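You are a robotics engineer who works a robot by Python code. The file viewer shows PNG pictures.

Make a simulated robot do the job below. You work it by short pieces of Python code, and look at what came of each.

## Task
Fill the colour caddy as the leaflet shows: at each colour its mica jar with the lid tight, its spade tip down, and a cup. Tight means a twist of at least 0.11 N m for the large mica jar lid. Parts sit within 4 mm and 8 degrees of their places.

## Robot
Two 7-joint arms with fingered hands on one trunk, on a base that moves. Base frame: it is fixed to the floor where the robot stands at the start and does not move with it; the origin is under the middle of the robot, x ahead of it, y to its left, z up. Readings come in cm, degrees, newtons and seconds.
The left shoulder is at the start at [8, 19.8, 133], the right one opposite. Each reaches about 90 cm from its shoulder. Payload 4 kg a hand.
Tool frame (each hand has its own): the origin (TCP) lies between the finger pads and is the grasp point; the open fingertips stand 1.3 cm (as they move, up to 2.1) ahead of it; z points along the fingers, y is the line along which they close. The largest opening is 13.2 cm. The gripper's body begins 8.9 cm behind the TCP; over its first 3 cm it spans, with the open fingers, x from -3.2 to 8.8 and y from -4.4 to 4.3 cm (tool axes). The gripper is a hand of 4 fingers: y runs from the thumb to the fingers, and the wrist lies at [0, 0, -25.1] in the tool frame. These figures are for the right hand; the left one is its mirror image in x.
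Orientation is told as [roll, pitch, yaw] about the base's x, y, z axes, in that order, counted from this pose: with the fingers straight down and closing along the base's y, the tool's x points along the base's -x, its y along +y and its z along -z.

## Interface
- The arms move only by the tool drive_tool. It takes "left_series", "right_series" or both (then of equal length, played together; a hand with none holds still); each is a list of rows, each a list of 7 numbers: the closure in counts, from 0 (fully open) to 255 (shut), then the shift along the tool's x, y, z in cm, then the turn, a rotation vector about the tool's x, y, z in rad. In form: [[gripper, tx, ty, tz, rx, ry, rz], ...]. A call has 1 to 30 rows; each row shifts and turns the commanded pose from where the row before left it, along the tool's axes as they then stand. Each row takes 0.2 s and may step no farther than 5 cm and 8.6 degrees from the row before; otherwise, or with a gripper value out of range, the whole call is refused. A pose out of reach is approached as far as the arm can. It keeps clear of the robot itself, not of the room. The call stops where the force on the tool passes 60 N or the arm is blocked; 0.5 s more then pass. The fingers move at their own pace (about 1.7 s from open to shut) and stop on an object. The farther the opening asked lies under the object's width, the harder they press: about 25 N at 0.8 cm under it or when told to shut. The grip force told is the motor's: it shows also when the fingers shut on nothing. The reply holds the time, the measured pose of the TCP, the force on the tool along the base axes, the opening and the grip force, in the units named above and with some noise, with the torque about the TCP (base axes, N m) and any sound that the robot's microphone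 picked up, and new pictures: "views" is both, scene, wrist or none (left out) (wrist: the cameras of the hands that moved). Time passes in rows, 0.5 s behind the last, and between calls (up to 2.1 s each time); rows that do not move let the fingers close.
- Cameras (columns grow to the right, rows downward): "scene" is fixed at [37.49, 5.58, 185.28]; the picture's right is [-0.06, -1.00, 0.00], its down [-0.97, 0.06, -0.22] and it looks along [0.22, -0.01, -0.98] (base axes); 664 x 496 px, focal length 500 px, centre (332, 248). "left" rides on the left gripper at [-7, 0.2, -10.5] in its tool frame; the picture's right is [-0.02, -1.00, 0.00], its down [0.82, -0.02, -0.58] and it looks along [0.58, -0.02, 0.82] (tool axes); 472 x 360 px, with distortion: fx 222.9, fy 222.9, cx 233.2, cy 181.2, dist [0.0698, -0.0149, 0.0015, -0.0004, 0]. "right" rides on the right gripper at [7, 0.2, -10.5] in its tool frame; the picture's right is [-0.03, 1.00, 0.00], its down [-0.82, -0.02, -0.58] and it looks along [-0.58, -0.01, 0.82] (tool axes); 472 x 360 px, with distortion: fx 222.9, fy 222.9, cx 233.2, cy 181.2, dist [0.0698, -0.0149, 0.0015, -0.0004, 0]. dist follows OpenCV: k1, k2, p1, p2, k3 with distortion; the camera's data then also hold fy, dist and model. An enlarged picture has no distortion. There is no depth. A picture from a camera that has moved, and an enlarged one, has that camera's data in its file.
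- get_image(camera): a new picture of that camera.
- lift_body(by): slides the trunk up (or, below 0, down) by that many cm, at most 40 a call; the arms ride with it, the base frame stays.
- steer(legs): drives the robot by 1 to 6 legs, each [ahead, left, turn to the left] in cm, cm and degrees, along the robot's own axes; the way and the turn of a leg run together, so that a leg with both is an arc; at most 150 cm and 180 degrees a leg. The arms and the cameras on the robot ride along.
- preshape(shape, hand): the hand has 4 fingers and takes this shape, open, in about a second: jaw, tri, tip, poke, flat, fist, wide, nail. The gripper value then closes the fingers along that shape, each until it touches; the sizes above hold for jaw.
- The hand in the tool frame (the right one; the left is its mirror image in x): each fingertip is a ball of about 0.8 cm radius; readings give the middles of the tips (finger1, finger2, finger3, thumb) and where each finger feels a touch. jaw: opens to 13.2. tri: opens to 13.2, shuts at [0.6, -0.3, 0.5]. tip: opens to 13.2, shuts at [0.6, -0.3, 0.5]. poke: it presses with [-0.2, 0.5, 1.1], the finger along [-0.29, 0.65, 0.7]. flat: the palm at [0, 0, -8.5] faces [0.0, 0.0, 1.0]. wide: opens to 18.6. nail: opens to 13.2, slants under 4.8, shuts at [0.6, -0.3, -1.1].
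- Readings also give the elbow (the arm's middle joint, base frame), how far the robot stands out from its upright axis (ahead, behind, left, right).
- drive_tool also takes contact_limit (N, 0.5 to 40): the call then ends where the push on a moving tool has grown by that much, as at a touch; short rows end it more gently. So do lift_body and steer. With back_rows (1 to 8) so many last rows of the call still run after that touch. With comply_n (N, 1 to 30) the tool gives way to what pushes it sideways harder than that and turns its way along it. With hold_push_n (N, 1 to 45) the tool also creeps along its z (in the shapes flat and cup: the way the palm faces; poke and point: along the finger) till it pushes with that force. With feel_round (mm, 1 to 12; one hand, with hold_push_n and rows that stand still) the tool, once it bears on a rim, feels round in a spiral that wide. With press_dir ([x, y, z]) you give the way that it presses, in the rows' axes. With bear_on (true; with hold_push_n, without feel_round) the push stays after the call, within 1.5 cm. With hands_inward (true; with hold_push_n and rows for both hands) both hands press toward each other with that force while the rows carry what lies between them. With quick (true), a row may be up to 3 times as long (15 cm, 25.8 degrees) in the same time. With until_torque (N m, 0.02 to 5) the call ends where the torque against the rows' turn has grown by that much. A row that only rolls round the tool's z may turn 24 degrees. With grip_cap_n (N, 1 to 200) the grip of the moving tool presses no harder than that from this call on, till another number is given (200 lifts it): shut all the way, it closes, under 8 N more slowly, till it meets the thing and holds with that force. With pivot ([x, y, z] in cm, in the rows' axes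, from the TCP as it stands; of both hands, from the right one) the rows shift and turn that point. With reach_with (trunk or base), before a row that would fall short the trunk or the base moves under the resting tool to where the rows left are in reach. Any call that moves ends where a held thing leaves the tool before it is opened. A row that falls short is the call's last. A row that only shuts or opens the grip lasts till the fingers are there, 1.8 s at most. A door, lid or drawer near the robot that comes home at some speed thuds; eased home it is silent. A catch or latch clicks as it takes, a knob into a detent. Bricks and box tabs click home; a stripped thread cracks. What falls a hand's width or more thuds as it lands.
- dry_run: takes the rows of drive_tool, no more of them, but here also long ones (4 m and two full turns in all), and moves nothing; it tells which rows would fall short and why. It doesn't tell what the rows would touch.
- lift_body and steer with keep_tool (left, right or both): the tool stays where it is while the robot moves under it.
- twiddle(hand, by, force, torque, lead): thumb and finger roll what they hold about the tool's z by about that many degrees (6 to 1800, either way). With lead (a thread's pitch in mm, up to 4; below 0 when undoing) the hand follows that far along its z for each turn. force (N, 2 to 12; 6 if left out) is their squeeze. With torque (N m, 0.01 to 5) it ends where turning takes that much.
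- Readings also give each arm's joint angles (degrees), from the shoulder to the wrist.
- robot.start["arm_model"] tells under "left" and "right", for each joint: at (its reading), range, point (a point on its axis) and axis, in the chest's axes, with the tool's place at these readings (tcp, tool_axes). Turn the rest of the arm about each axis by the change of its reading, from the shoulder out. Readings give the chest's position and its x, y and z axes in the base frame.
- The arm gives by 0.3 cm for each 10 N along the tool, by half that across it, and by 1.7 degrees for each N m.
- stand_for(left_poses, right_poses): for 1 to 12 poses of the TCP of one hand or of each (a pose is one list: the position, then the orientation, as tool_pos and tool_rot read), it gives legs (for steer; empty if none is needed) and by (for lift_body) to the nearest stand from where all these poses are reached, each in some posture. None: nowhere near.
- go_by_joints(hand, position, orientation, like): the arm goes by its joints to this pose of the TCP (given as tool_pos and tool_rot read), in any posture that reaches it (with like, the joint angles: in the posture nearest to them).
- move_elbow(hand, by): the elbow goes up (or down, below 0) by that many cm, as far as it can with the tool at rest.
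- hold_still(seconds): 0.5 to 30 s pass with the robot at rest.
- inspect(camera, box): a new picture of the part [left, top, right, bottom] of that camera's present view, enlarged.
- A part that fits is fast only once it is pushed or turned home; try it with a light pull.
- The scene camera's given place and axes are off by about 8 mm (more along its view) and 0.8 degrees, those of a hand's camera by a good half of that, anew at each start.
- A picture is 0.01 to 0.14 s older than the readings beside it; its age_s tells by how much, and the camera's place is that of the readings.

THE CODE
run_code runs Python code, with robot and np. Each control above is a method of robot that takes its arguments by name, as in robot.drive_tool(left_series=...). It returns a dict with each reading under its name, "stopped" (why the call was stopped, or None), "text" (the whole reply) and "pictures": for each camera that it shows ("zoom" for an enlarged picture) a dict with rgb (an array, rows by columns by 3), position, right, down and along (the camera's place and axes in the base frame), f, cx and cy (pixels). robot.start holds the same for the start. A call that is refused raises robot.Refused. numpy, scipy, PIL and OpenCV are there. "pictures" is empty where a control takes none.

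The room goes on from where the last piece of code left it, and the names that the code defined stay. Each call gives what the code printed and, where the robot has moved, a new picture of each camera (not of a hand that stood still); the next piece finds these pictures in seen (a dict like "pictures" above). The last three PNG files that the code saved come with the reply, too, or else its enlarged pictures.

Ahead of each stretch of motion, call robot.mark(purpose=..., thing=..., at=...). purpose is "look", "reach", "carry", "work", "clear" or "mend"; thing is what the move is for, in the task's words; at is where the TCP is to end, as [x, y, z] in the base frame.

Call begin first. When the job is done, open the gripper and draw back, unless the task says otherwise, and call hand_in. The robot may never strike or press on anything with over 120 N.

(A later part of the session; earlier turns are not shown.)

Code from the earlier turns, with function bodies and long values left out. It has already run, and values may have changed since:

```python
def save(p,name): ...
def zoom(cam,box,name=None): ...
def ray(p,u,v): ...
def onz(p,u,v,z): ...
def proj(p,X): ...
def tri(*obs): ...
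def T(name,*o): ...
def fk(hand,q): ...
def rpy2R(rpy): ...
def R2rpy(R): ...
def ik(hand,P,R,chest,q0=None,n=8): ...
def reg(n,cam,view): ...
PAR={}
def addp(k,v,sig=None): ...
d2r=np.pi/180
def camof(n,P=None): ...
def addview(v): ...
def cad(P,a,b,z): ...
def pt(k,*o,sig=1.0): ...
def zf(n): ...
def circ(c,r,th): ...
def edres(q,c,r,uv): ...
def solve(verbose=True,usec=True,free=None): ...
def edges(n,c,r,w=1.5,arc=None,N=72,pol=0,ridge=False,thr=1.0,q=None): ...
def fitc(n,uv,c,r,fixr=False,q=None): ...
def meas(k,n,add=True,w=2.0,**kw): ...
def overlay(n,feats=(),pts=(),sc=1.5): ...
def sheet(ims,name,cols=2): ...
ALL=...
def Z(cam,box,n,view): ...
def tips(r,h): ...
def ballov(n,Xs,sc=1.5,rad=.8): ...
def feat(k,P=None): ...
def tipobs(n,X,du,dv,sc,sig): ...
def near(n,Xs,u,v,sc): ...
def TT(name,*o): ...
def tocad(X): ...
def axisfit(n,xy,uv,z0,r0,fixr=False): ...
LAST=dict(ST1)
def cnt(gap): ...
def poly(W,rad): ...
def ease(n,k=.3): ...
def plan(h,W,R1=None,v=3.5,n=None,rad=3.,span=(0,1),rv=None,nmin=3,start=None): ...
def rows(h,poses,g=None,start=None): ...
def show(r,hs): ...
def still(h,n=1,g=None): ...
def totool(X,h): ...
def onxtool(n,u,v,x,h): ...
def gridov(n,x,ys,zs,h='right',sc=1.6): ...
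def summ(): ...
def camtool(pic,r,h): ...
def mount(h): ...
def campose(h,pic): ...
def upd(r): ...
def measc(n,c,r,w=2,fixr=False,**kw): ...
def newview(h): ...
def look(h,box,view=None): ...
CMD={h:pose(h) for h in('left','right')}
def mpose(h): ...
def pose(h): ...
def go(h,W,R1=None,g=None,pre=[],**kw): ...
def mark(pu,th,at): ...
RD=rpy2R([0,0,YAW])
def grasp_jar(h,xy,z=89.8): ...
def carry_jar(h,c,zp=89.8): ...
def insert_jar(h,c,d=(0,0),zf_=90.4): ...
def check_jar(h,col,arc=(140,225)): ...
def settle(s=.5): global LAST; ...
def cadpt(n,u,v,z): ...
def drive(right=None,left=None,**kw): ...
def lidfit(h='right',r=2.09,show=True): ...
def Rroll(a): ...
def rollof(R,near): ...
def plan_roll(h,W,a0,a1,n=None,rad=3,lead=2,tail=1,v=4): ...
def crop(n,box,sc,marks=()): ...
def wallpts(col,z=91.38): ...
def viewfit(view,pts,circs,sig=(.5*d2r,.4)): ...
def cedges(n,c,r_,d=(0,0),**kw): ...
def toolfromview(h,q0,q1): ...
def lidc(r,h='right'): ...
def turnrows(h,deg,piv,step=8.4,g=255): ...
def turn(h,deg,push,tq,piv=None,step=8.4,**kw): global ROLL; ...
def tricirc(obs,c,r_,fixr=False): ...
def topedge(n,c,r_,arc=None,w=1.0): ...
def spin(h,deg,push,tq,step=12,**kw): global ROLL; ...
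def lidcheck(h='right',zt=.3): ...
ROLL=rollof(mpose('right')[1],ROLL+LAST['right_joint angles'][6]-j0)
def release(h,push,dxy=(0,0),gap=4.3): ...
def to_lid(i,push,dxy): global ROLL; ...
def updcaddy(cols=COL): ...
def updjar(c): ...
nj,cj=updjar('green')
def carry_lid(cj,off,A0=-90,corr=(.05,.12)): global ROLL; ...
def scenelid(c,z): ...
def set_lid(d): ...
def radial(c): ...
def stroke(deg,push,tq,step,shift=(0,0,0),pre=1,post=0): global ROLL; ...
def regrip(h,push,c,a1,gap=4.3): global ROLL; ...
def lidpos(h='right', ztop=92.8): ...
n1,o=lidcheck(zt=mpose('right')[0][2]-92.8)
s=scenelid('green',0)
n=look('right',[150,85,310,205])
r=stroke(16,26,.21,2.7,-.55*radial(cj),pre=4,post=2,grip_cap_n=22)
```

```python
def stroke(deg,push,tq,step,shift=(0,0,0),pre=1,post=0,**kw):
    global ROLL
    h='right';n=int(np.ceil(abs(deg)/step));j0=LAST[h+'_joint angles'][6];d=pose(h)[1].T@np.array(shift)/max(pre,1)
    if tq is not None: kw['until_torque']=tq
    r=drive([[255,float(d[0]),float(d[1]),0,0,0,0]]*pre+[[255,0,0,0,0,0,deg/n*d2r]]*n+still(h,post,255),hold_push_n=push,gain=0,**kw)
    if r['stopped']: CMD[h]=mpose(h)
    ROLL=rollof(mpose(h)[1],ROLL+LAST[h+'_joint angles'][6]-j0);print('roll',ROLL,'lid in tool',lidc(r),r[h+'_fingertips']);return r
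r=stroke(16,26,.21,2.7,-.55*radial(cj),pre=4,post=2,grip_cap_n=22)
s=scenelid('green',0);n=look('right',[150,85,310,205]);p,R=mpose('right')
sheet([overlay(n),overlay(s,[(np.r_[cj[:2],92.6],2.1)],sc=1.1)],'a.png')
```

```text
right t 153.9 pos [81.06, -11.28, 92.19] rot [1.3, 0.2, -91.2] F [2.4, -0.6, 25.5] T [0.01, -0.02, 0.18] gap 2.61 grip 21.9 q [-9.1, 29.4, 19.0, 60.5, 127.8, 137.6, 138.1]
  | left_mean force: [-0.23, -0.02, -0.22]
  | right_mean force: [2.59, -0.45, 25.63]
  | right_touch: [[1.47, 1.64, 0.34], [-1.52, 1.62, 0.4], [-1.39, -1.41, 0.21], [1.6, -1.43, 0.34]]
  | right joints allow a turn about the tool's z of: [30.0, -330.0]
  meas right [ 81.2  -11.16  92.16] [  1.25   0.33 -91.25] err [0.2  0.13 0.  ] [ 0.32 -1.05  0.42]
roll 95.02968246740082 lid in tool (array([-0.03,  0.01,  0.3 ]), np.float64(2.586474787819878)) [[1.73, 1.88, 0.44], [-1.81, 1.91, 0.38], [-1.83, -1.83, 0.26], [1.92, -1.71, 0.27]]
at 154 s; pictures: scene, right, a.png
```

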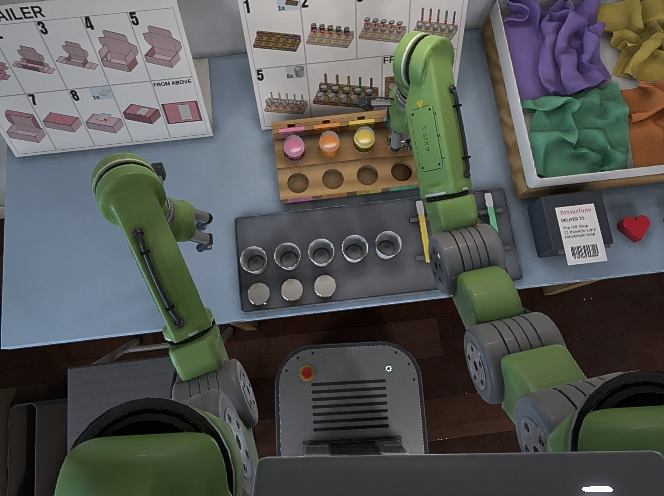

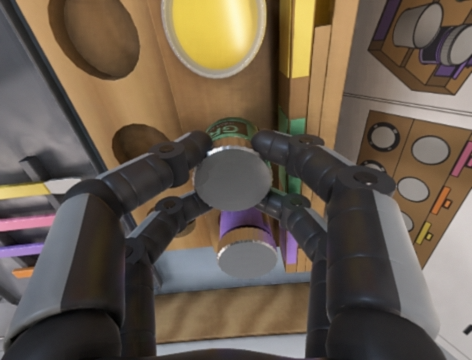

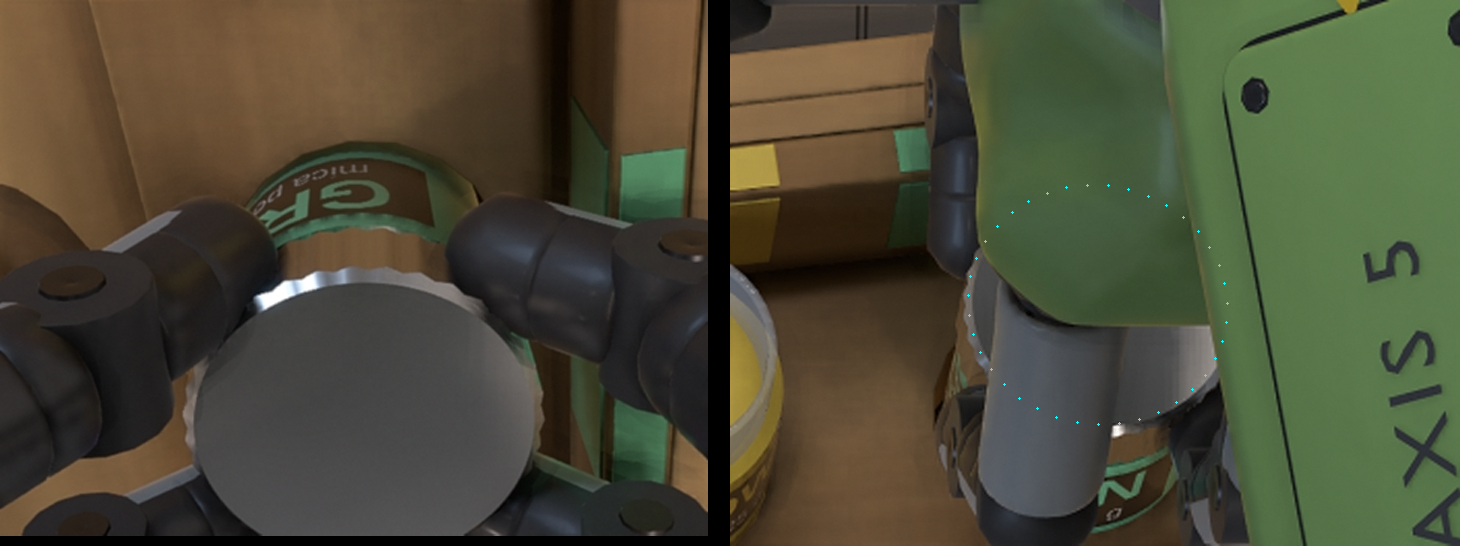

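```python
def release(h,push,dxy=(0,0),gap=4.3):
    p,R=pose(h);st=(p-[0,0,.068*push],R);CMD[h]=st;p1=p+[dxy[0],dxy[1],.1]
    return rows(h,[(p1,R)],255,start=st)+still(h,1,cnt(gap)),(p1,R)
n,dl=to_lid(2,25.6,.5*radial(cj)[:2])
updcaddy();nj,cj=updjar('yellow')
sheet([overlay(n,ALL),overlay(nj,[(cj,1.8)],sc=1.1)],'a.png')
```

```text
lid_2 z136 d [ 0. -0.] r 2.19 n 57 72 rms 0.14
right t 155.6 pos [81.38, -11.2, 92.68] rot [0.3, 0.2, -91.5] F [-1.2, 1.2, 1.4] T [0.0, 0.0, 0.02] gap 4.26 grip 0.1 q [-9.2, 30.1, 19.8, 59.4, 126.3, 139.8, 136.8]
  | right_touch: [[2.33, 2.97, 1.34], -, -, -]
  | right joints allow a turn about the tool's z of: [30.0, -320.0]
  meas right [ 81.38 -11.17  92.66] [  0.37   0.04 -91.49] err [-0.11  0.04  0.41] [ 0.05 -0.16  0.19]
right t 159.2 pos [51.92, 5.77, 87.94] rot [-0.2, 0.0, 3.3] F [-0.9, -0.2, 0.2] T [-0.03, 0.02, 0.02] gap 4.16 grip 0.1 q [-47.2, -21.3, 50.6, 83.1, 119.9, 147.5, 73.9]
  | right joints allow a turn about the tool's z of: [110.0, -260.0]
  meas right [51.92  5.84 87.99] [-0.29 -0.04  3.36] err [-0.05  0.26 -0.21] [-0.29 -0.05 -0.41]
[51.97  5.58 88.2 ]
  measc z137 [51.95  5.71 86.44] r 2.12 n 64 67
lid - tool [ 0.03 -0.12]
caddy ['pink', 'orange', 'yellow', 'green', 'purple'] [81.03 -3.85] 3.9534705591884687 moved [-0.  0.]
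  measc z140 [81.11 -3.91 92.42] r 1.80 n 22 29
yellow rim - hole [ 0.08 -0.06]
at 159 s; pictures: scene, right, a.png
```

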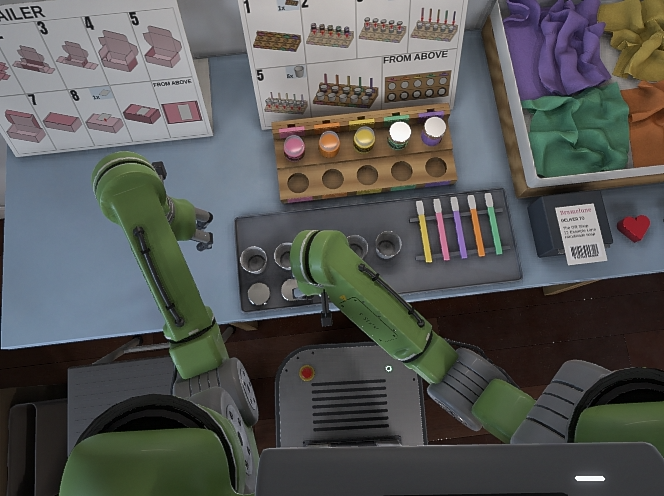

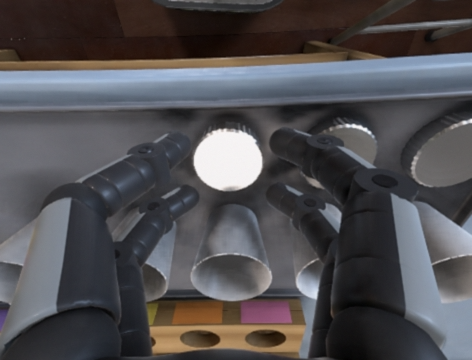

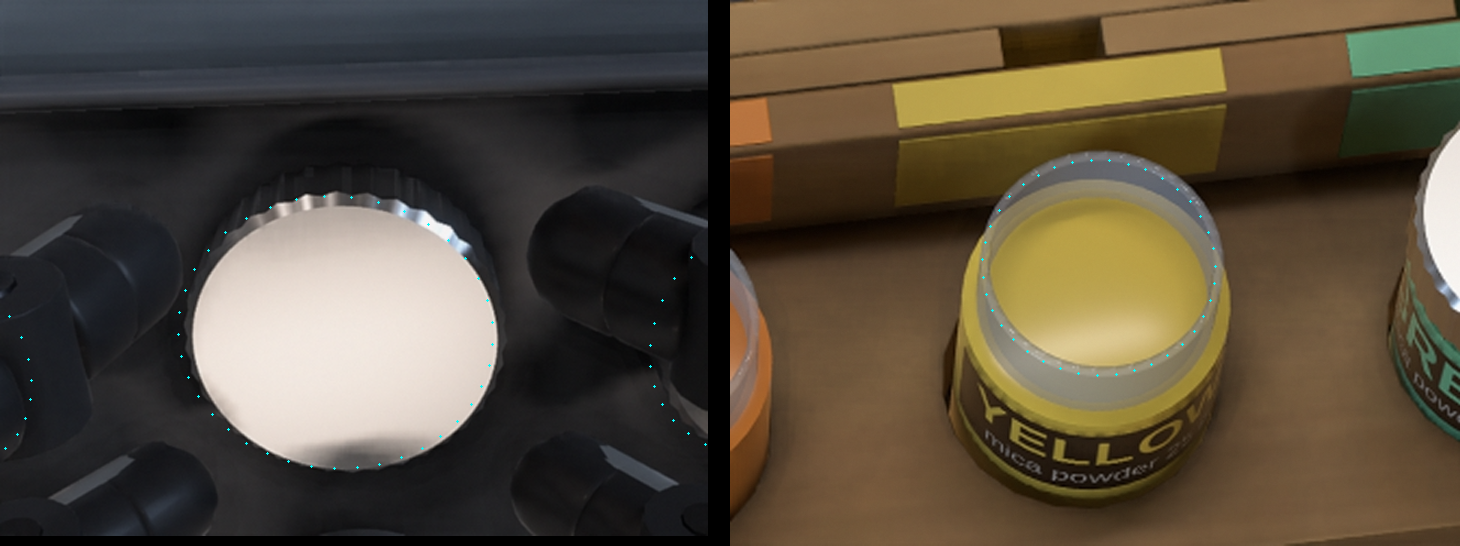

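```python
def grab_lid(dl,k=.6):
    p=pose('right')[0];t=np.r_[p[:2]+k*dl,86.74]
    r=drive(rows('right',plan('right',[t],RD,n=3))+still('right',1,255),grip_cap_n=13,gain=0)
    c,rad=lidc(r);print(c,rad,r['right_fingertips']);assert 2.5<rad<3.0 and np.linalg.norm(c[:2])<.3
    return c
c=grab_lid(dl)
r=carry_lid(cj,[0,.05],corr=(0,.08))
def hovercheck(col):
    p,R=mpose('right');s=scenelid(col,0);n=look('right',[150,70,310,215]);c=lidc(LAST)[0]
    lc=p+R@[c[0],c[1]+.08,.12]
    sheet([overlay(s,[(np.r_[cj[:2],lc[2]],2.1)],sc=1.1),overlay(n,[(cj-[0,0,1.5],2.05),'hb_'+col,(lc,2.1)],wallpts(col),sc=1.5)],'a.png');print('lid by readings - jar',(lc-cj)[:2])
hovercheck('yellow')
```

```text
right t 160.9 pos [51.95, 5.69, 86.86] rot [0.4, -0.2, 3.6] F [-0.2, -0.4, 4.5] T [0.03, 0.02, -0.01] gap 2.72 grip 8.6 q [-46.8, -20.4, 47.4, 84.5, 122.9, 144.4, 75.8]
  | right_touch: [[1.67, 1.92, 1.06], [-1.59, 1.9, 0.94], [-1.6, -1.97, 0.97], [1.26, -1.7, 0.41]]
  | right joints allow a turn about the tool's z of: [110.0, -260.0]
  meas right [52.02  5.66 86.87] [ 0.45 -0.08  3.71] err [0.06 0.01 0.13] [ 0.45 -0.05 -0.06]
[-0.03 -0.01  0.3 ] 2.849992054182404 [[1.82, 2.12, 0.62], [-1.77, 2.29, 0.55], [-1.77, -2.22, 0.49], [1.82, -2.22, 0.57]]
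right t 165.2 pos [80.99, -4.23, 94.4] rot [0.4, 0.0, 93.7] F [0.3, -0.7, 0.3] T [0.03, 0.0, -0.01] gap 2.54 grip 12.7 q [-16.6, 25.7, 49.6, 25.4, 135.8, 125.7, -31.5]
  | right_touch: [[1.53, 1.44, 0.32], [-1.5, 1.6, 0.37], [-1.56, -1.57, 0.24], [1.51, -1.6, 0.35]]
  | right joints allow a turn about the tool's z of: [210.0, -140.0]
  meas right [81.12 -4.13 94.17] [ 0.22  0.04 93.68] err [-0.04 -0.15 -0.03] [-0.05  0.21 -0.1 ]
[81.16 -3.99 94.2 ] (array([-0.05,  0.01,  0.3 ]), np.float64(2.612615022918947)) [[1.81, 1.79, 0.39], [-1.78, 2.02, 0.39], [-1.76, -1.91, 0.48], [1.89, -1.8, 0.36]]
lid by readings - jar [-0.09 -0.18]
at 165 s; pictures: scene, right, a.png
```

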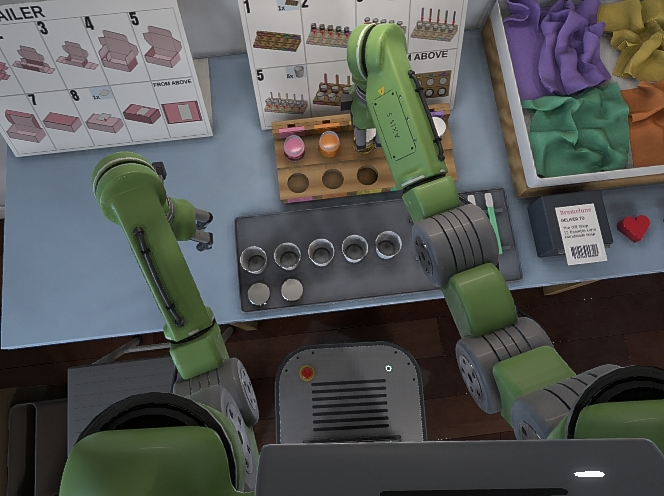

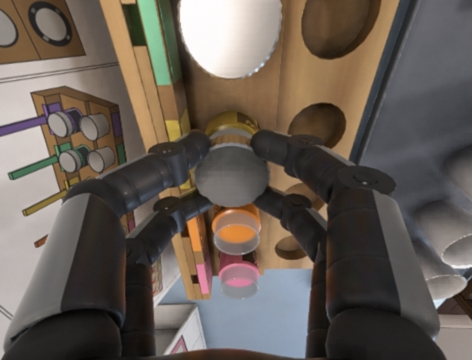

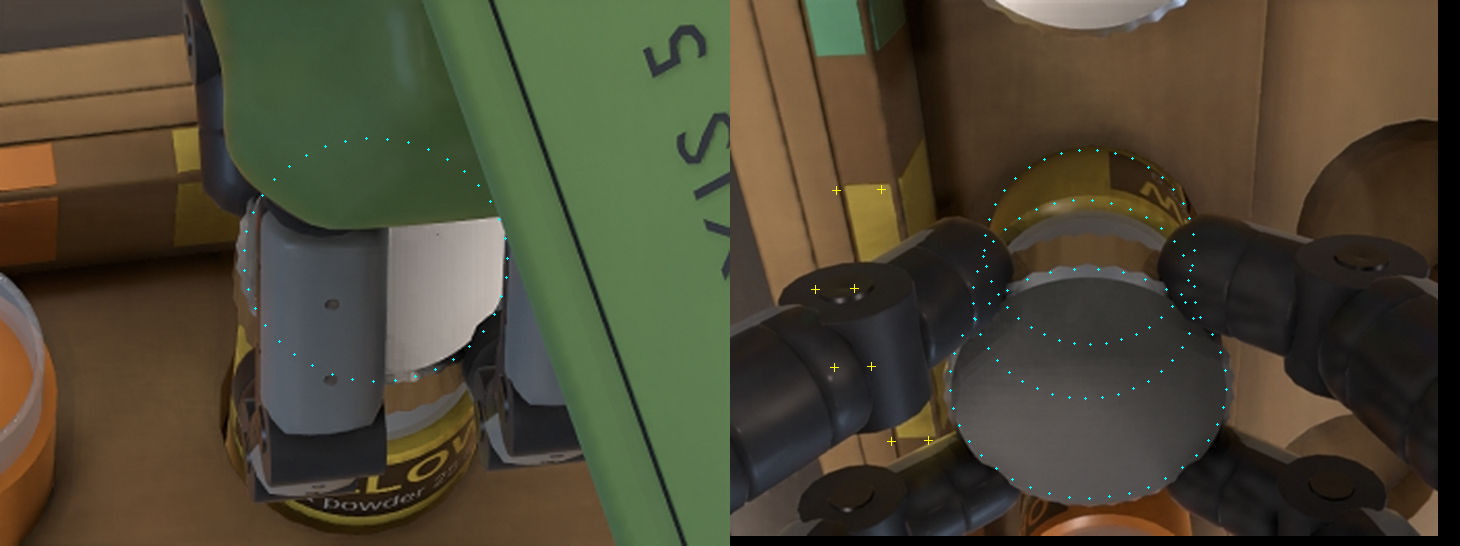

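```python
r=set_lid([-.07,0])
assert mpose('right')[0][2]<93.3
mark('work','lid on the yellow mica jar',np.r_[cj[:2],92.7])
r=stroke(202,8,.07,15,-.2*radial(cj))
assert not r['stopped']
r=regrip('right',r['right_contact_force'][2],np.r_[cj[:2]-[.12,.12],92.95],-183)
n1,o=lidcheck(zt=mpose('right')[0][2]-92.85);s=scenelid('yellow',0)
sheet([o,overlay(s,[(np.r_[cj[:2],92.8],2.1)],sc=1.1)],'a.png')
```

```text
right t 166.7 pos [80.95, -4.07, 93.2] rot [0.1, 0.1, 93.6] F [0.4, 0.2, 0.1] T [-0.02, 0.0, 0.01] gap 2.51 grip 12.5 q [-16.7, 25.5, 48.0, 26.2, 136.7, 123.9, -30.3]
STOPPED: stopped in row 5 (right hand): the force on the tool changed by as much as was asked; the commanded pose now lies on the row's line, as far along as the tool got
  | right_touch: [[1.52, 1.57, 0.4], [-1.49, 1.62, 0.47], [-1.53, -1.68, 0.32], [1.55, -1.48, 0.33]]
  | right joints allow a turn about the tool's z of: [210.0, -150.0]
  | stopped in row 5 (right hand): the force on the tool changed by as much as was asked; the commanded pose now lies on the row's line, as far along as the tool got
  meas right [81.02 -3.92 93.14] [ 0.2   0.15 93.65] err [-0.06  0.11  0.  ] [-0.16  0.17 -0.11]
(array([-0.03,  0.03,  0.3 ]), np.float64(2.6242268207900317)) [[1.8, 1.87, 0.36], [-1.78, 2.02, 0.39], [-1.76, -1.91, 0.48], [1.89, -1.8, 0.36]]
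right t 170.3 pos [80.97, -3.94, 92.95] rot [0.1, 0.2, -108.1] F [0.3, 0.7, 6.7] T [-0.04, -0.02, 0.02] gap 2.52 grip 13.0 q [-16.7, 33.3, 19.2, 55.9, 127.3, 138.4, 161.8]
  | right_touch: [[1.59, 1.52, 0.44], [-1.51, 1.58, 0.44], [-1.46, -1.54, 0.43], [1.48, -1.43, 0.4]]
  | right joints allow a turn about the tool's z of: [10.0, -350.0]
  meas right [80.93 -4.04 92.81] [   0.1     0.15 -108.01] err [ 0.04  0.04 -0.  ] [ 0.11 -0.16  0.22]
roll 111.79031461307362 lid in tool (array([-0.03,  0.03,  0.3 ]), np.float64(2.6246211788871845)) [[1.87, 1.8, 0.37], [-1.78, 2.02, 0.39], [-1.76, -1.91, 0.48], [1.89, -1.8, 0.36]]
right t 175.4 pos [80.96, -4.14, 93.02] rot [0.0, -0.3, -173.2] F [-0.2, -0.8, 0.4] T [-0.02, -0.02, 0.01] gap 4.45 grip 0.0 q [-16.6, 24.8, 53.4, 18.7, 139.3, 119.7, -121.0]
  | right joints allow a turn about the tool's z of: [300.0, -50.0]
  meas right [80.84 -4.06 92.89] [   0.09   -0.13 -173.17] err [-0.15 -0.03 -0.06] [-0.11  0.11  0.05]
at 175 s; pictures: scene, right, a.png
```

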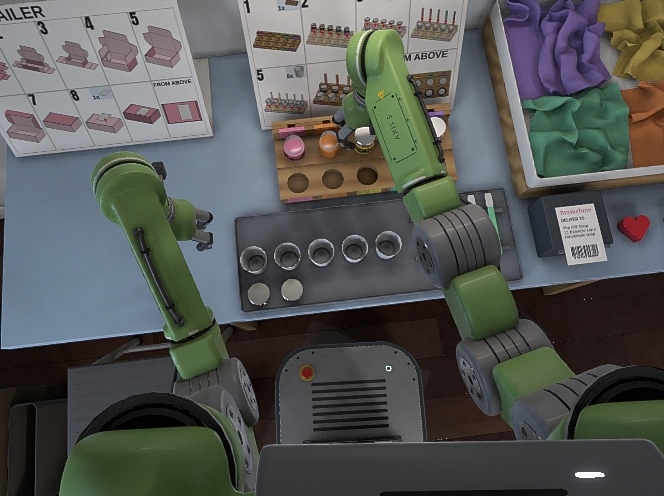

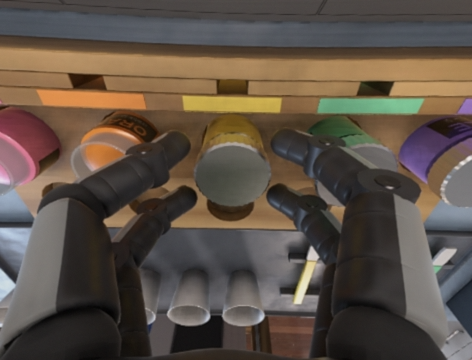

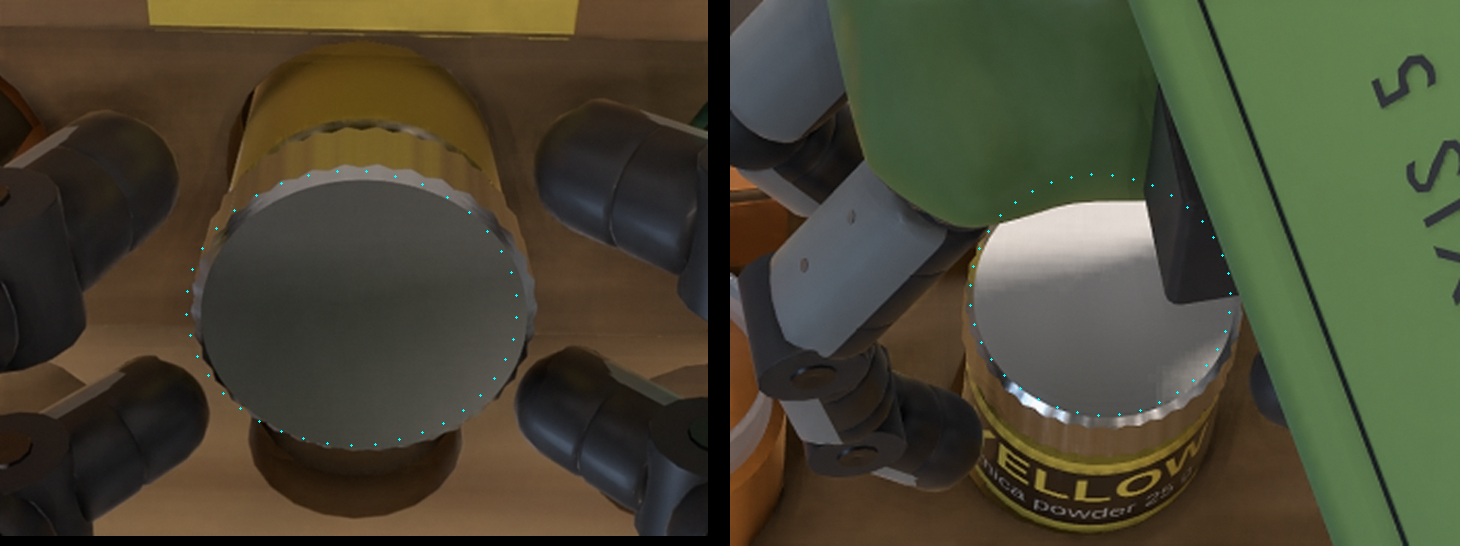

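```python
r=drive([[cnt(4.3),-.04,.11,0,0,0,0]]+still('right',1,255),grip_cap_n=15,gain=0)
print(lidc(r),r['right_fingertips'])
r=stroke(268,12,.06,12,-.2*radial(cj))
def after(col):
    s=scenelid(col,0);n=look('right',[150,85,310,205])
    sheet([overlay(n),overlay(s,[(np.r_[cj[:2],92.6],2.1)],sc=1.1)],'a.png')
after('yellow')
```

```text
right t 177.1 pos [80.93, -4.1, 93.01] rot [0.0, -0.3, -173.2] F [0.2, 0.9, -1.7] T [0.01, -0.02, 0.0] gap 2.73 grip 16.2 q [-16.6, 24.4, 53.8, 18.9, 139.2, 119.8, -121.0]
  | right_touch: [[1.5, 1.43, 0.45], [-1.44, 1.61, 0.41], [-1.47, -1.56, 0.39], [1.64, -1.49, 0.23]]
  | right joints allow a turn about the tool's z of: [310.0, -50.0]
  meas right [80.92 -4.17 92.91] [   0.02   -0.22 -173.18] err [ 0.06 -0.    0.  ] [0.03 0.13 0.01]
(array([ 0.  , -0.01,  0.3 ]), np.float64(2.6329952462652533)) [[1.84, 1.95, 0.45], [-1.71, 1.92, 0.34], [-1.82, -1.98, 0.41], [1.9, -1.76, 0.36]]
right t 182.7 pos [80.91, -3.95, 92.66] rot [0.5, 0.2, -80.3] F [-1.2, 0.8, 1.7] T [0.03, 0.0, -0.01] gap 2.68 grip 15.2 q [-16.5, 33.5, 17.9, 56.9, 127.7, 137.9, 134.4]
STOPPED: stopped in row 24 (right hand): the torque grew by the amount asked; the commanded pose is now the measured one
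  | right_touch: [[1.56, 1.45, 0.4], [-1.49, 1.53, 0.34], [-1.54, -1.67, 0.4], [1.61, -1.53, 0.46]]
  | right joints allow a turn about the tool's z of: [40.0, -320.0]
  | stopped in row 24 (right hand): the torque grew by the amount asked; the commanded pose is now the measured one
  meas right [80.95 -4.01 92.54] [  0.42   0.28 -80.35] err [ 0.28  0.21 -0.  ] [ 0.42 -0.45 -0.04]
roll 84.12509162551345 lid in tool (array([ 0.01, -0.01,  0.3 ]), np.float64(2.6296061358032627)) [[1.84, 1.95, 0.45], [-1.71, 1.92, 0.34], [-1.79, -1.99, 0.39], [1.9, -1.76, 0.36]]
at 183 s; pictures: scene, right, a.png
```

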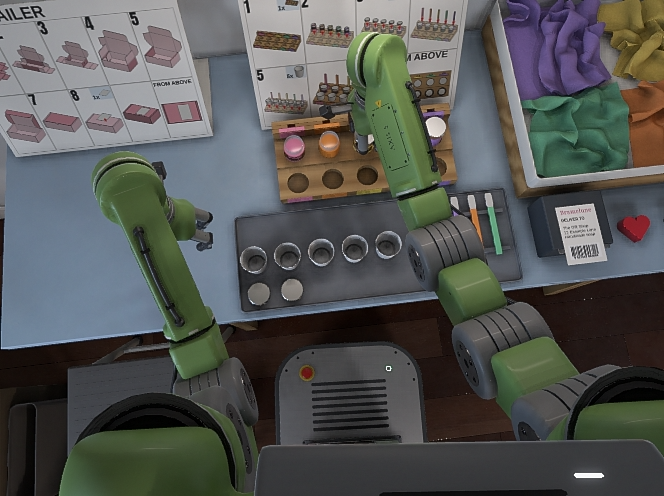

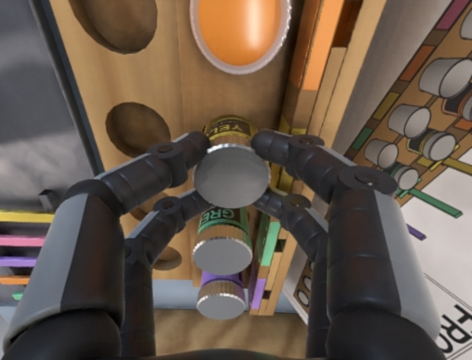

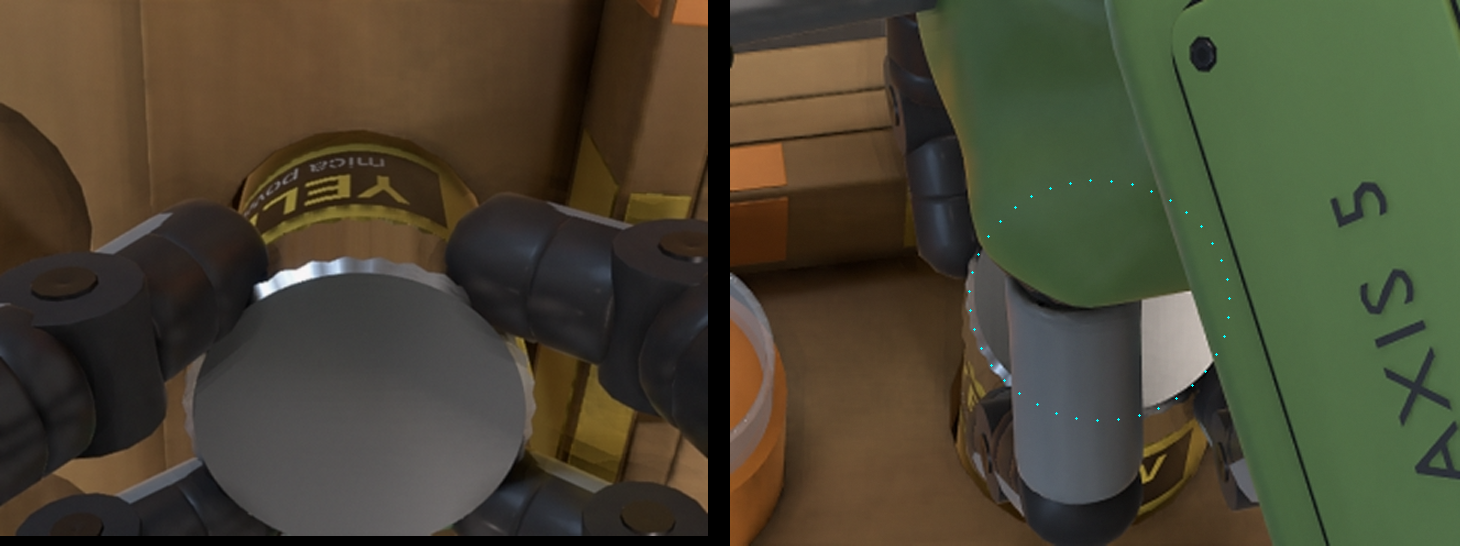

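```python
r=stroke(16,26,.21,2.7,-.5*radial(cj),pre=4,post=2,grip_cap_n=22)
after('yellow')
```

```text
right t 186.8 pos [80.92, -4.06, 92.19] rot [1.3, 0.7, -95.9] F [2.8, 0.8, 27.5] T [0.0, 0.0, 0.17] gap 2.73 grip 21.5 q [-16.5, 33.7, 15.4, 59.4, 128.8, 136.5, 151.0]
  | left_mean force: [0.67, -0.06, -0.03]
  | right_mean force: [2.07, 1.08, 25.59]
  | right_touch: [[1.54, 1.58, 0.34], [-1.49, 1.46, 0.24], [-1.45, -1.49, 0.29], [1.56, -1.34, 0.21]]
  | right joints allow a turn about the tool's z of: [20.0, -340.0]
  meas right [80.86 -4.05 92.25] [  1.24   0.68 -96.06] err [0.39 0.11 0.  ] [ 0.2  -0.94  0.28]
roll 99.83732154157667 lid in tool (array([-0.03,  0.04,  0.3 ]), np.float64(2.6021182462192645)) [[1.8, 1.88, 0.43], [-1.82, 1.94, 0.31], [-1.84, -1.82, 0.32], [1.93, -1.68, 0.33]]
at 187 s; pictures: scene, right, a.png
```

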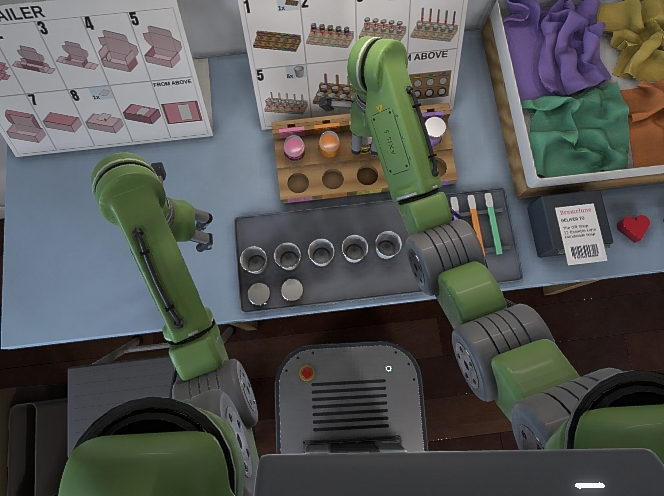

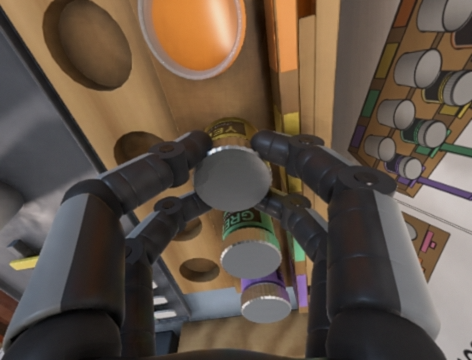

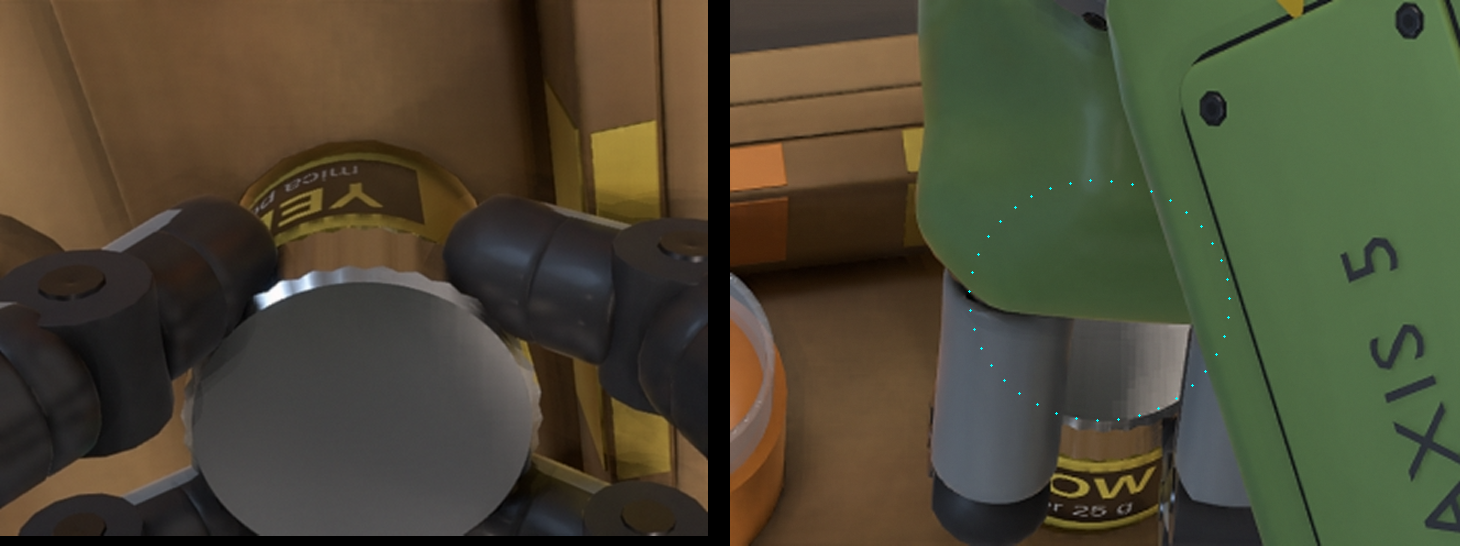

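```python
def to_lid(i,push,dxy,left=None):
    global ROLL
    s=look('scene',[235,265,375,315]);c,_=meas('lid_%d'%i,s,pol=-1,add=False,w=1.2)
    assert np.linalg.norm(c[:2]-PAR['lid_%d'%i])<.3
    t=np.r_[PAR['lid_%d'%i],88.2]
    rr,st=release('right',push,dxy,gap=4.0)
    mark('clear','mica jar',st[0]+[0,0,3])
    r=drive(rr,gain=0);CMD['right']=(.5*(pose('right')[0]+mpose('right')[0]),mpose('right')[1])
    p=pose('right')[0];mark('reach','lid',np.r_[t[:2],86.74])
    u=(p[:2]-t[:2]);u/=np.linalg.norm(u)
    W=[np.r_[p[:2],96],np.r_[t[:2]+u*1.0,94.5],t+[0,0,3],t]
    n=max(13,int(np.ceil(abs(ROLL)/8.4))+4)
    P_=plan_roll('right',W,ROLL,0,rad=[2,2.5,1],lead=1,tail=2,n=n)
    P_[0]=(P_[0][0],pose('right')[1]);L=None
    if left is not None:
        B=plan('left',[left],RD,n=7);B+=[B[-1]]*(len(P_)-7);L=rows('left',B)
    r=drive(rows('right',P_,cnt(4.2)),L,gain=.6);ROLL=0;print(t)
    n=look('right',[150,85,310,205]);p,R=mpose('right')
    c,_=measc(n,np.r_[PAR['lid_%d'%i],86.44],2.1,pol=-1,w=2);print('lid - tool',(c-p)[:2])
    return n,(c-p)[:2]
print(robot.dry_run(left_series=rows('left',plan('left',[[59,44,99]],RD,n=7)))['text'])
n,dl=to_lid(1,25.6,.5*radial(cj)[:2],left=[59,44,99])
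updcaddy();nj,cj=updjar('orange')
sheet([overlay(n,ALL),overlay(nj,[(cj,1.8)],sc=1.1)],'a.png')
```

```text
every row is in reach
left fingertips at the last pose, as now bent (base frame): [[60.5, 46.8, 98.4], [56.9, 46.5, 98.4], [57.3, 41.1, 98.4], [60.9, 41.4, 98.4]]
lid_1 z149 d [-0.01 -0.02] r 2.20 n 52 72 rms 0.14
right t 188.3 pos [80.91, -4.19, 92.7] rot [0.3, 0.3, -96.3] F [-0.2, 0.4, 0.0] T [0.01, -0.04, -0.02] gap 4.07 grip 0.1 q [-16.6, 33.9, 16.4, 58.7, 126.9, 139.1, 149.6]
  | right_touch: [[2.29, 2.94, 1.29], -, -, -]
  | right joints allow a turn about the tool's z of: [20.0, -340.0]
  meas right [80.87 -4.03 92.56] [  0.29   0.31 -96.3 ] err [-0.08 -0.01  0.21] [-0.07  0.05  0.05]
right t 192.6 pos [51.5, 12.16, 88.36] rot [0.2, 0.0, 3.7] F [-0.3, 0.6, -0.5] T [-0.03, 0.0, -0.06] gap 4.27 grip 0.1 q [-53.7, -9.4, 44.1, 77.8, 120.8, 147.1, 80.6]
left t 192.6 pos [59.04, 44.11, 98.94] rot [0.1, 0.1, 3.7] F [0.9, 0.0, -1.0] T [-0.02, 0.01, -0.01] gap 3.73 grip 0.0 q [38.2, -22.1, 84.9, 54.5, 70.7, -160.3, 126.3]
  | left joints allow a turn about the tool's z of: [300.0, -50.0]
  | right joints allow a turn about the tool's z of: [100.0, -270.0]
  meas right [51.49 12.28 88.31] [0.17 0.09 3.69] err [-0.07  0.1   0.11] [ 0.17  0.1  -0.08]
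  meas left [59.1  43.85 98.97] [0.16 0.1  3.7 ] err [ 0.1  -0.15 -0.03] [ 0.16  0.11 -0.07]
[51.56 12.18 88.2 ]
  measc z150 [51.53 12.31 86.44] r 2.11 n 66 67
lid - tool [0.05 0.02]
caddy ['pink', 'orange', 'yellow', 'green', 'purple'] [81.03 -3.85] 3.955206499571221 moved [-0. -0.]
  measc z153 [80.5   3.27 92.42] r 1.80 n 36 40
orange rim - hole [-0.03 -0.06]
at 193 s; pictures: scene, right, left, a.png
```

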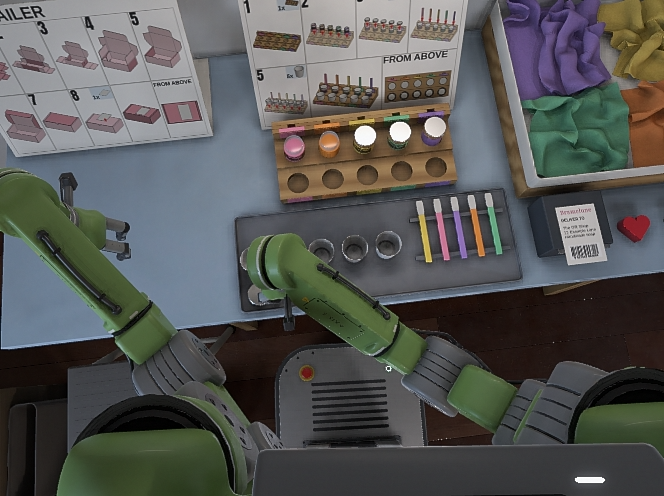

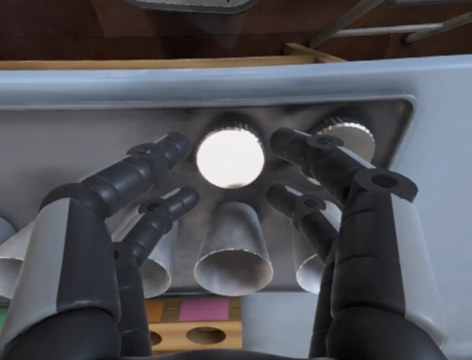

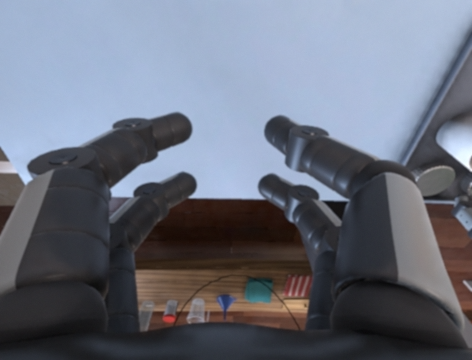

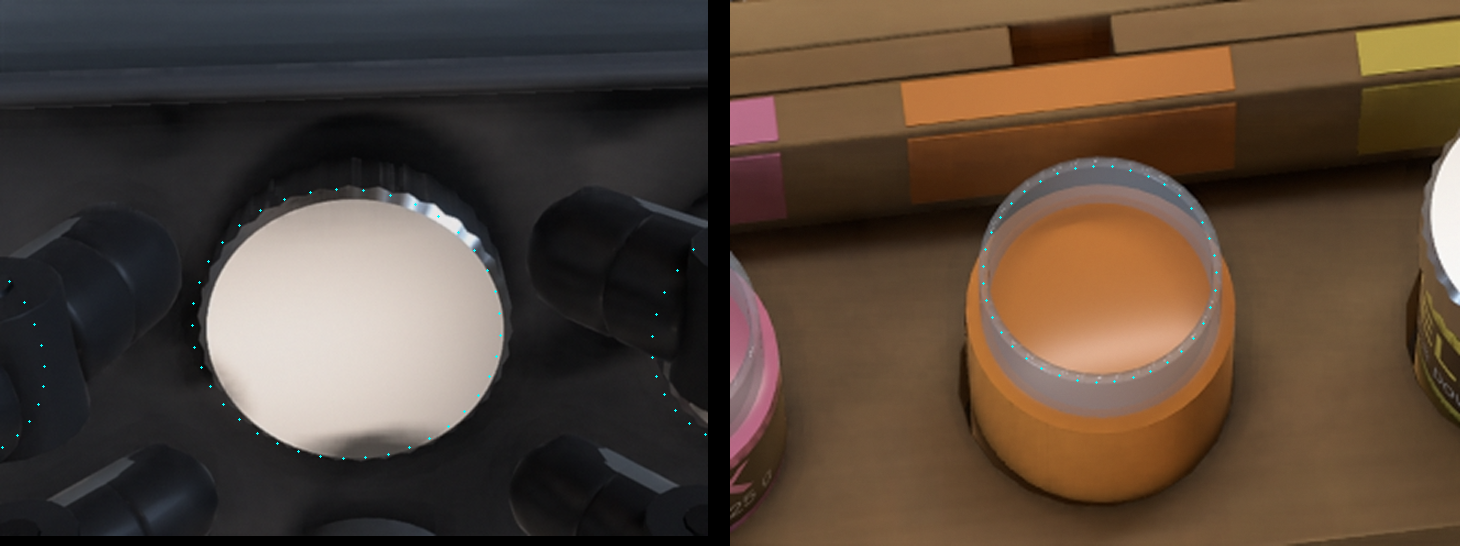

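```python
c=grab_lid(dl)
r=carry_lid(cj,[0,.04],corr=(.04,.12))
hovercheck('orange')
```

```text
right t 194.6 pos [51.59, 12.15, 86.83] rot [0.1, -0.2, 3.6] F [0.5, 0.4, 0.5] T [0.02, 0.04, 0.0] gap 2.9 grip 13.3 q [-53.7, -8.2, 40.4, 78.6, 123.5, 143.2, 83.6]
  | right_touch: [[1.62, 1.94, 0.7], [-1.37, 1.76, 0.33], [-1.51, -1.63, 0.24], [1.39, -1.66, 0.41]]
  | right joints allow a turn about the tool's z of: [100.0, -270.0]
  meas right [51.68 12.11 86.89] [ 0.03 -0.22  3.61] err [ 0.14 -0.15  0.15] [ 0.04 -0.22 -0.17]
[0.02 0.05 0.3 ] 2.8107751414745263 [[1.87, 2.19, 0.59], [-1.76, 2.2, 0.49], [-1.81, -2.11, 0.49], [1.86, -2.05, 0.49]]
right t 198.9 pos [80.52, 3.03, 94.16] rot [-0.2, 0.2, 93.6] F [-0.8, -0.6, 0.0] T [0.03, 0.03, 0.0] gap 2.7 grip 13.6 q [-23.7, 32.5, 40.6, 26.5, 136.7, 123.7, -23.1]
  | right_touch: [[1.53, 1.49, 0.26], [-1.48, 1.49, 0.3], [-1.45, -1.68, 0.34], [1.53, -1.58, 0.31]]
  | right joints allow a turn about the tool's z of: [200.0, -150.0]
  meas right [80.55  3.04 94.29] [-0.11  0.23 93.55] err [ 0.05 -0.11  0.09] [-0.23 -0.13 -0.23]
[80.5   3.15 94.2 ] (array([ 0.07, -0.01,  0.3 ]), np.float64(2.6100704243276844)) [[1.85, 1.91, 0.4], [-1.8, 1.79, 0.37], [-1.77, -1.89, 0.37], [1.85, -1.9, 0.41]]
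lid by readings - jar [-0.01 -0.3 ]
at 199 s; pictures: scene, right, a.png
```

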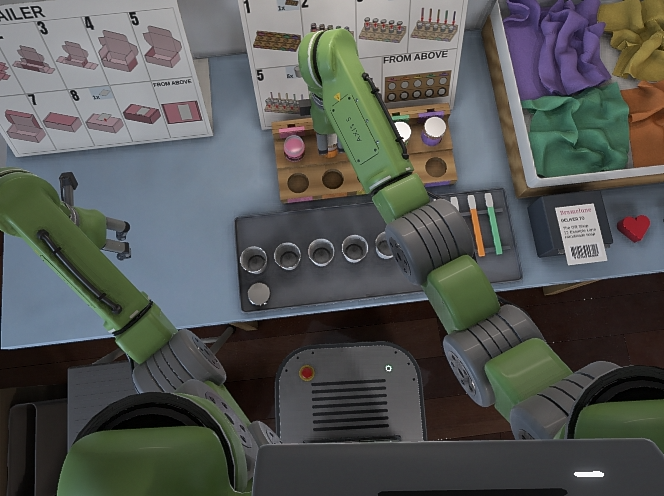

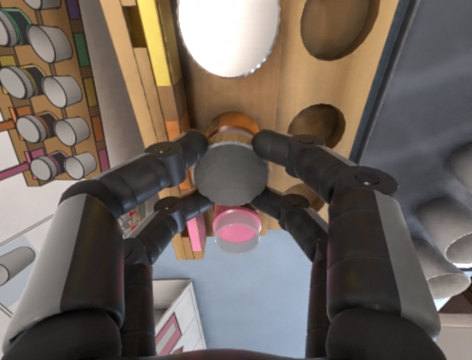

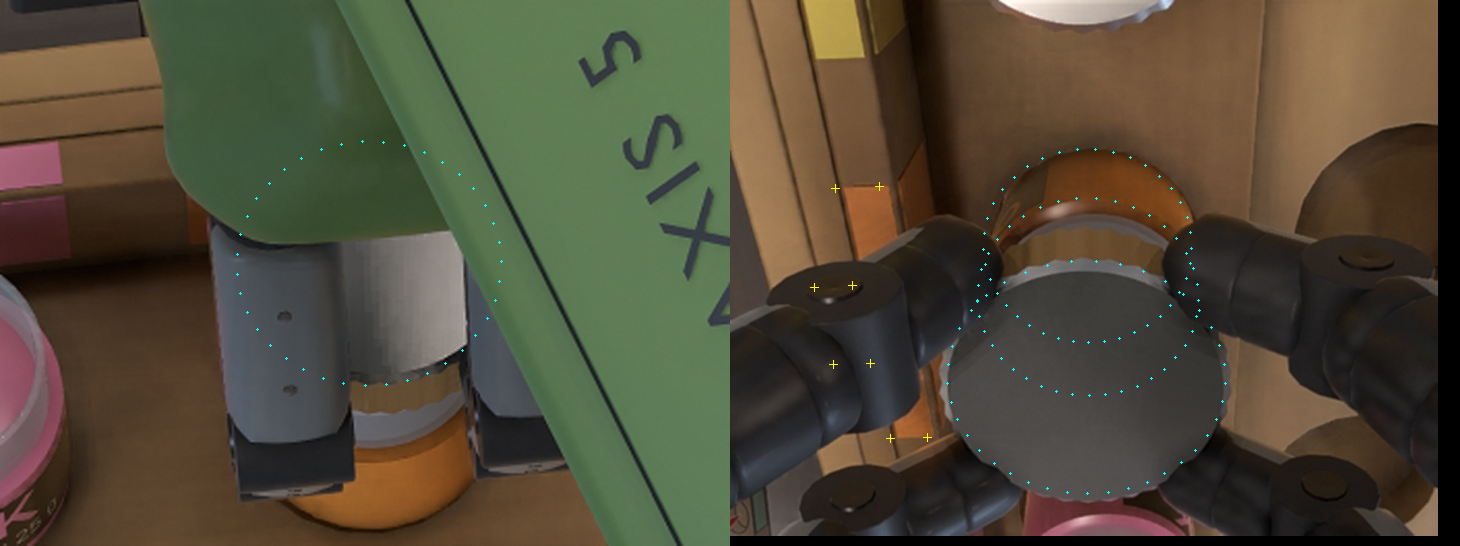

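```python
r=set_lid([-.13,.1])
assert mpose('right')[0][2]<93.3
mark('work','lid on the orange mica jar',np.r_[cj[:2],92.7])
r=stroke(194,8,.07,15,-.2*radial(cj))
assert not r['stopped']
r=regrip('right',r['right_contact_force'][2],np.r_[cj[:2]-[.12,.15],92.95],-200)
n1,o=lidcheck(zt=mpose('right')[0][2]-92.85);s=scenelid('orange',0)
sheet([o,overlay(s,[(np.r_[cj[:2],92.8],2.1)],sc=1.1)],'a.png')
```

```text
right t 200.2 pos [80.57, 3.26, 93.76] rot [-0.2, 0.2, 93.6] F [-0.1, 0.0, 0.5] T [-0.02, 0.02, 0.02] gap 2.75 grip 12.8 q [-23.9, 32.8, 39.6, 26.8, 137.2, 122.8, -22.4]
STOPPED: stopped in row 4 (right hand): the force on the tool changed by as much as was asked; the commanded pose now lies on the row's line, as far along as the tool got
  | right_touch: [[1.49, 1.58, 0.45], [-1.49, 1.5, 0.28], [-1.52, -1.44, 0.32], [1.54, -1.58, 0.24]]
  | right joints allow a turn about the tool's z of: [200.0, -150.0]
  | stopped in row 4 (right hand): the force on the tool changed by as much as was asked; the commanded pose now lies on the row's line, as far along as the tool got
  meas right [80.49  3.2  93.7 ] [-0.01  0.26 93.52] err [ 0.11 -0.02 -0.01] [-0.22 -0.   -0.22]
(array([ 0.06, -0.01,  0.3 ]), np.float64(2.6135052041906546)) [[1.85, 1.91, 0.4], [-1.76, 1.85, 0.35], [-1.77, -1.89, 0.37], [1.85, -1.9, 0.41]]
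Traceback (most recent call last):
  File "code74", line 3, in <module>
    assert mpose('right')[0][2]<93.3
           ^^^^^^^^^^^^^^^^^^^^^^^^^
AssertionError
at 200 s; pictures: scene, right
```

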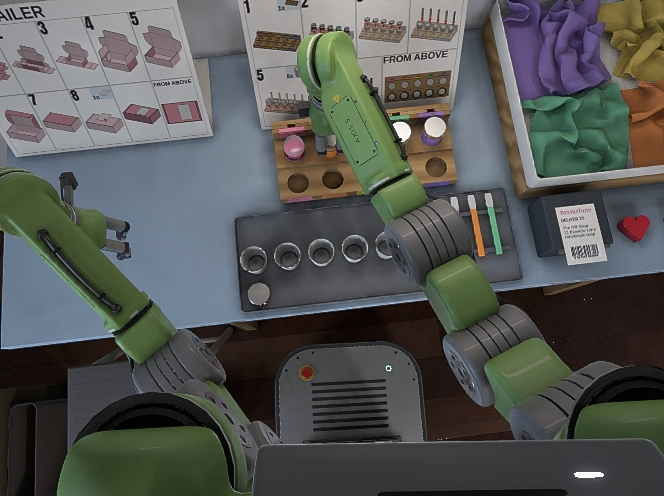

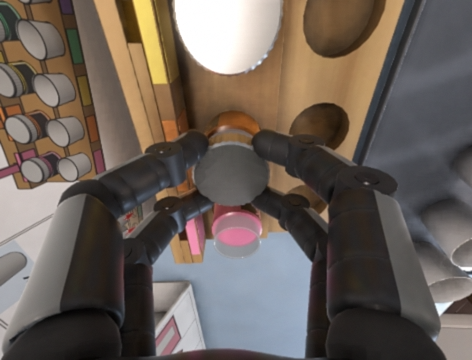

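```python
hovercheck('orange')
```

```text
lid by readings - jar [-0.07 -0.14]
at 200 s; pictures: a.png
```

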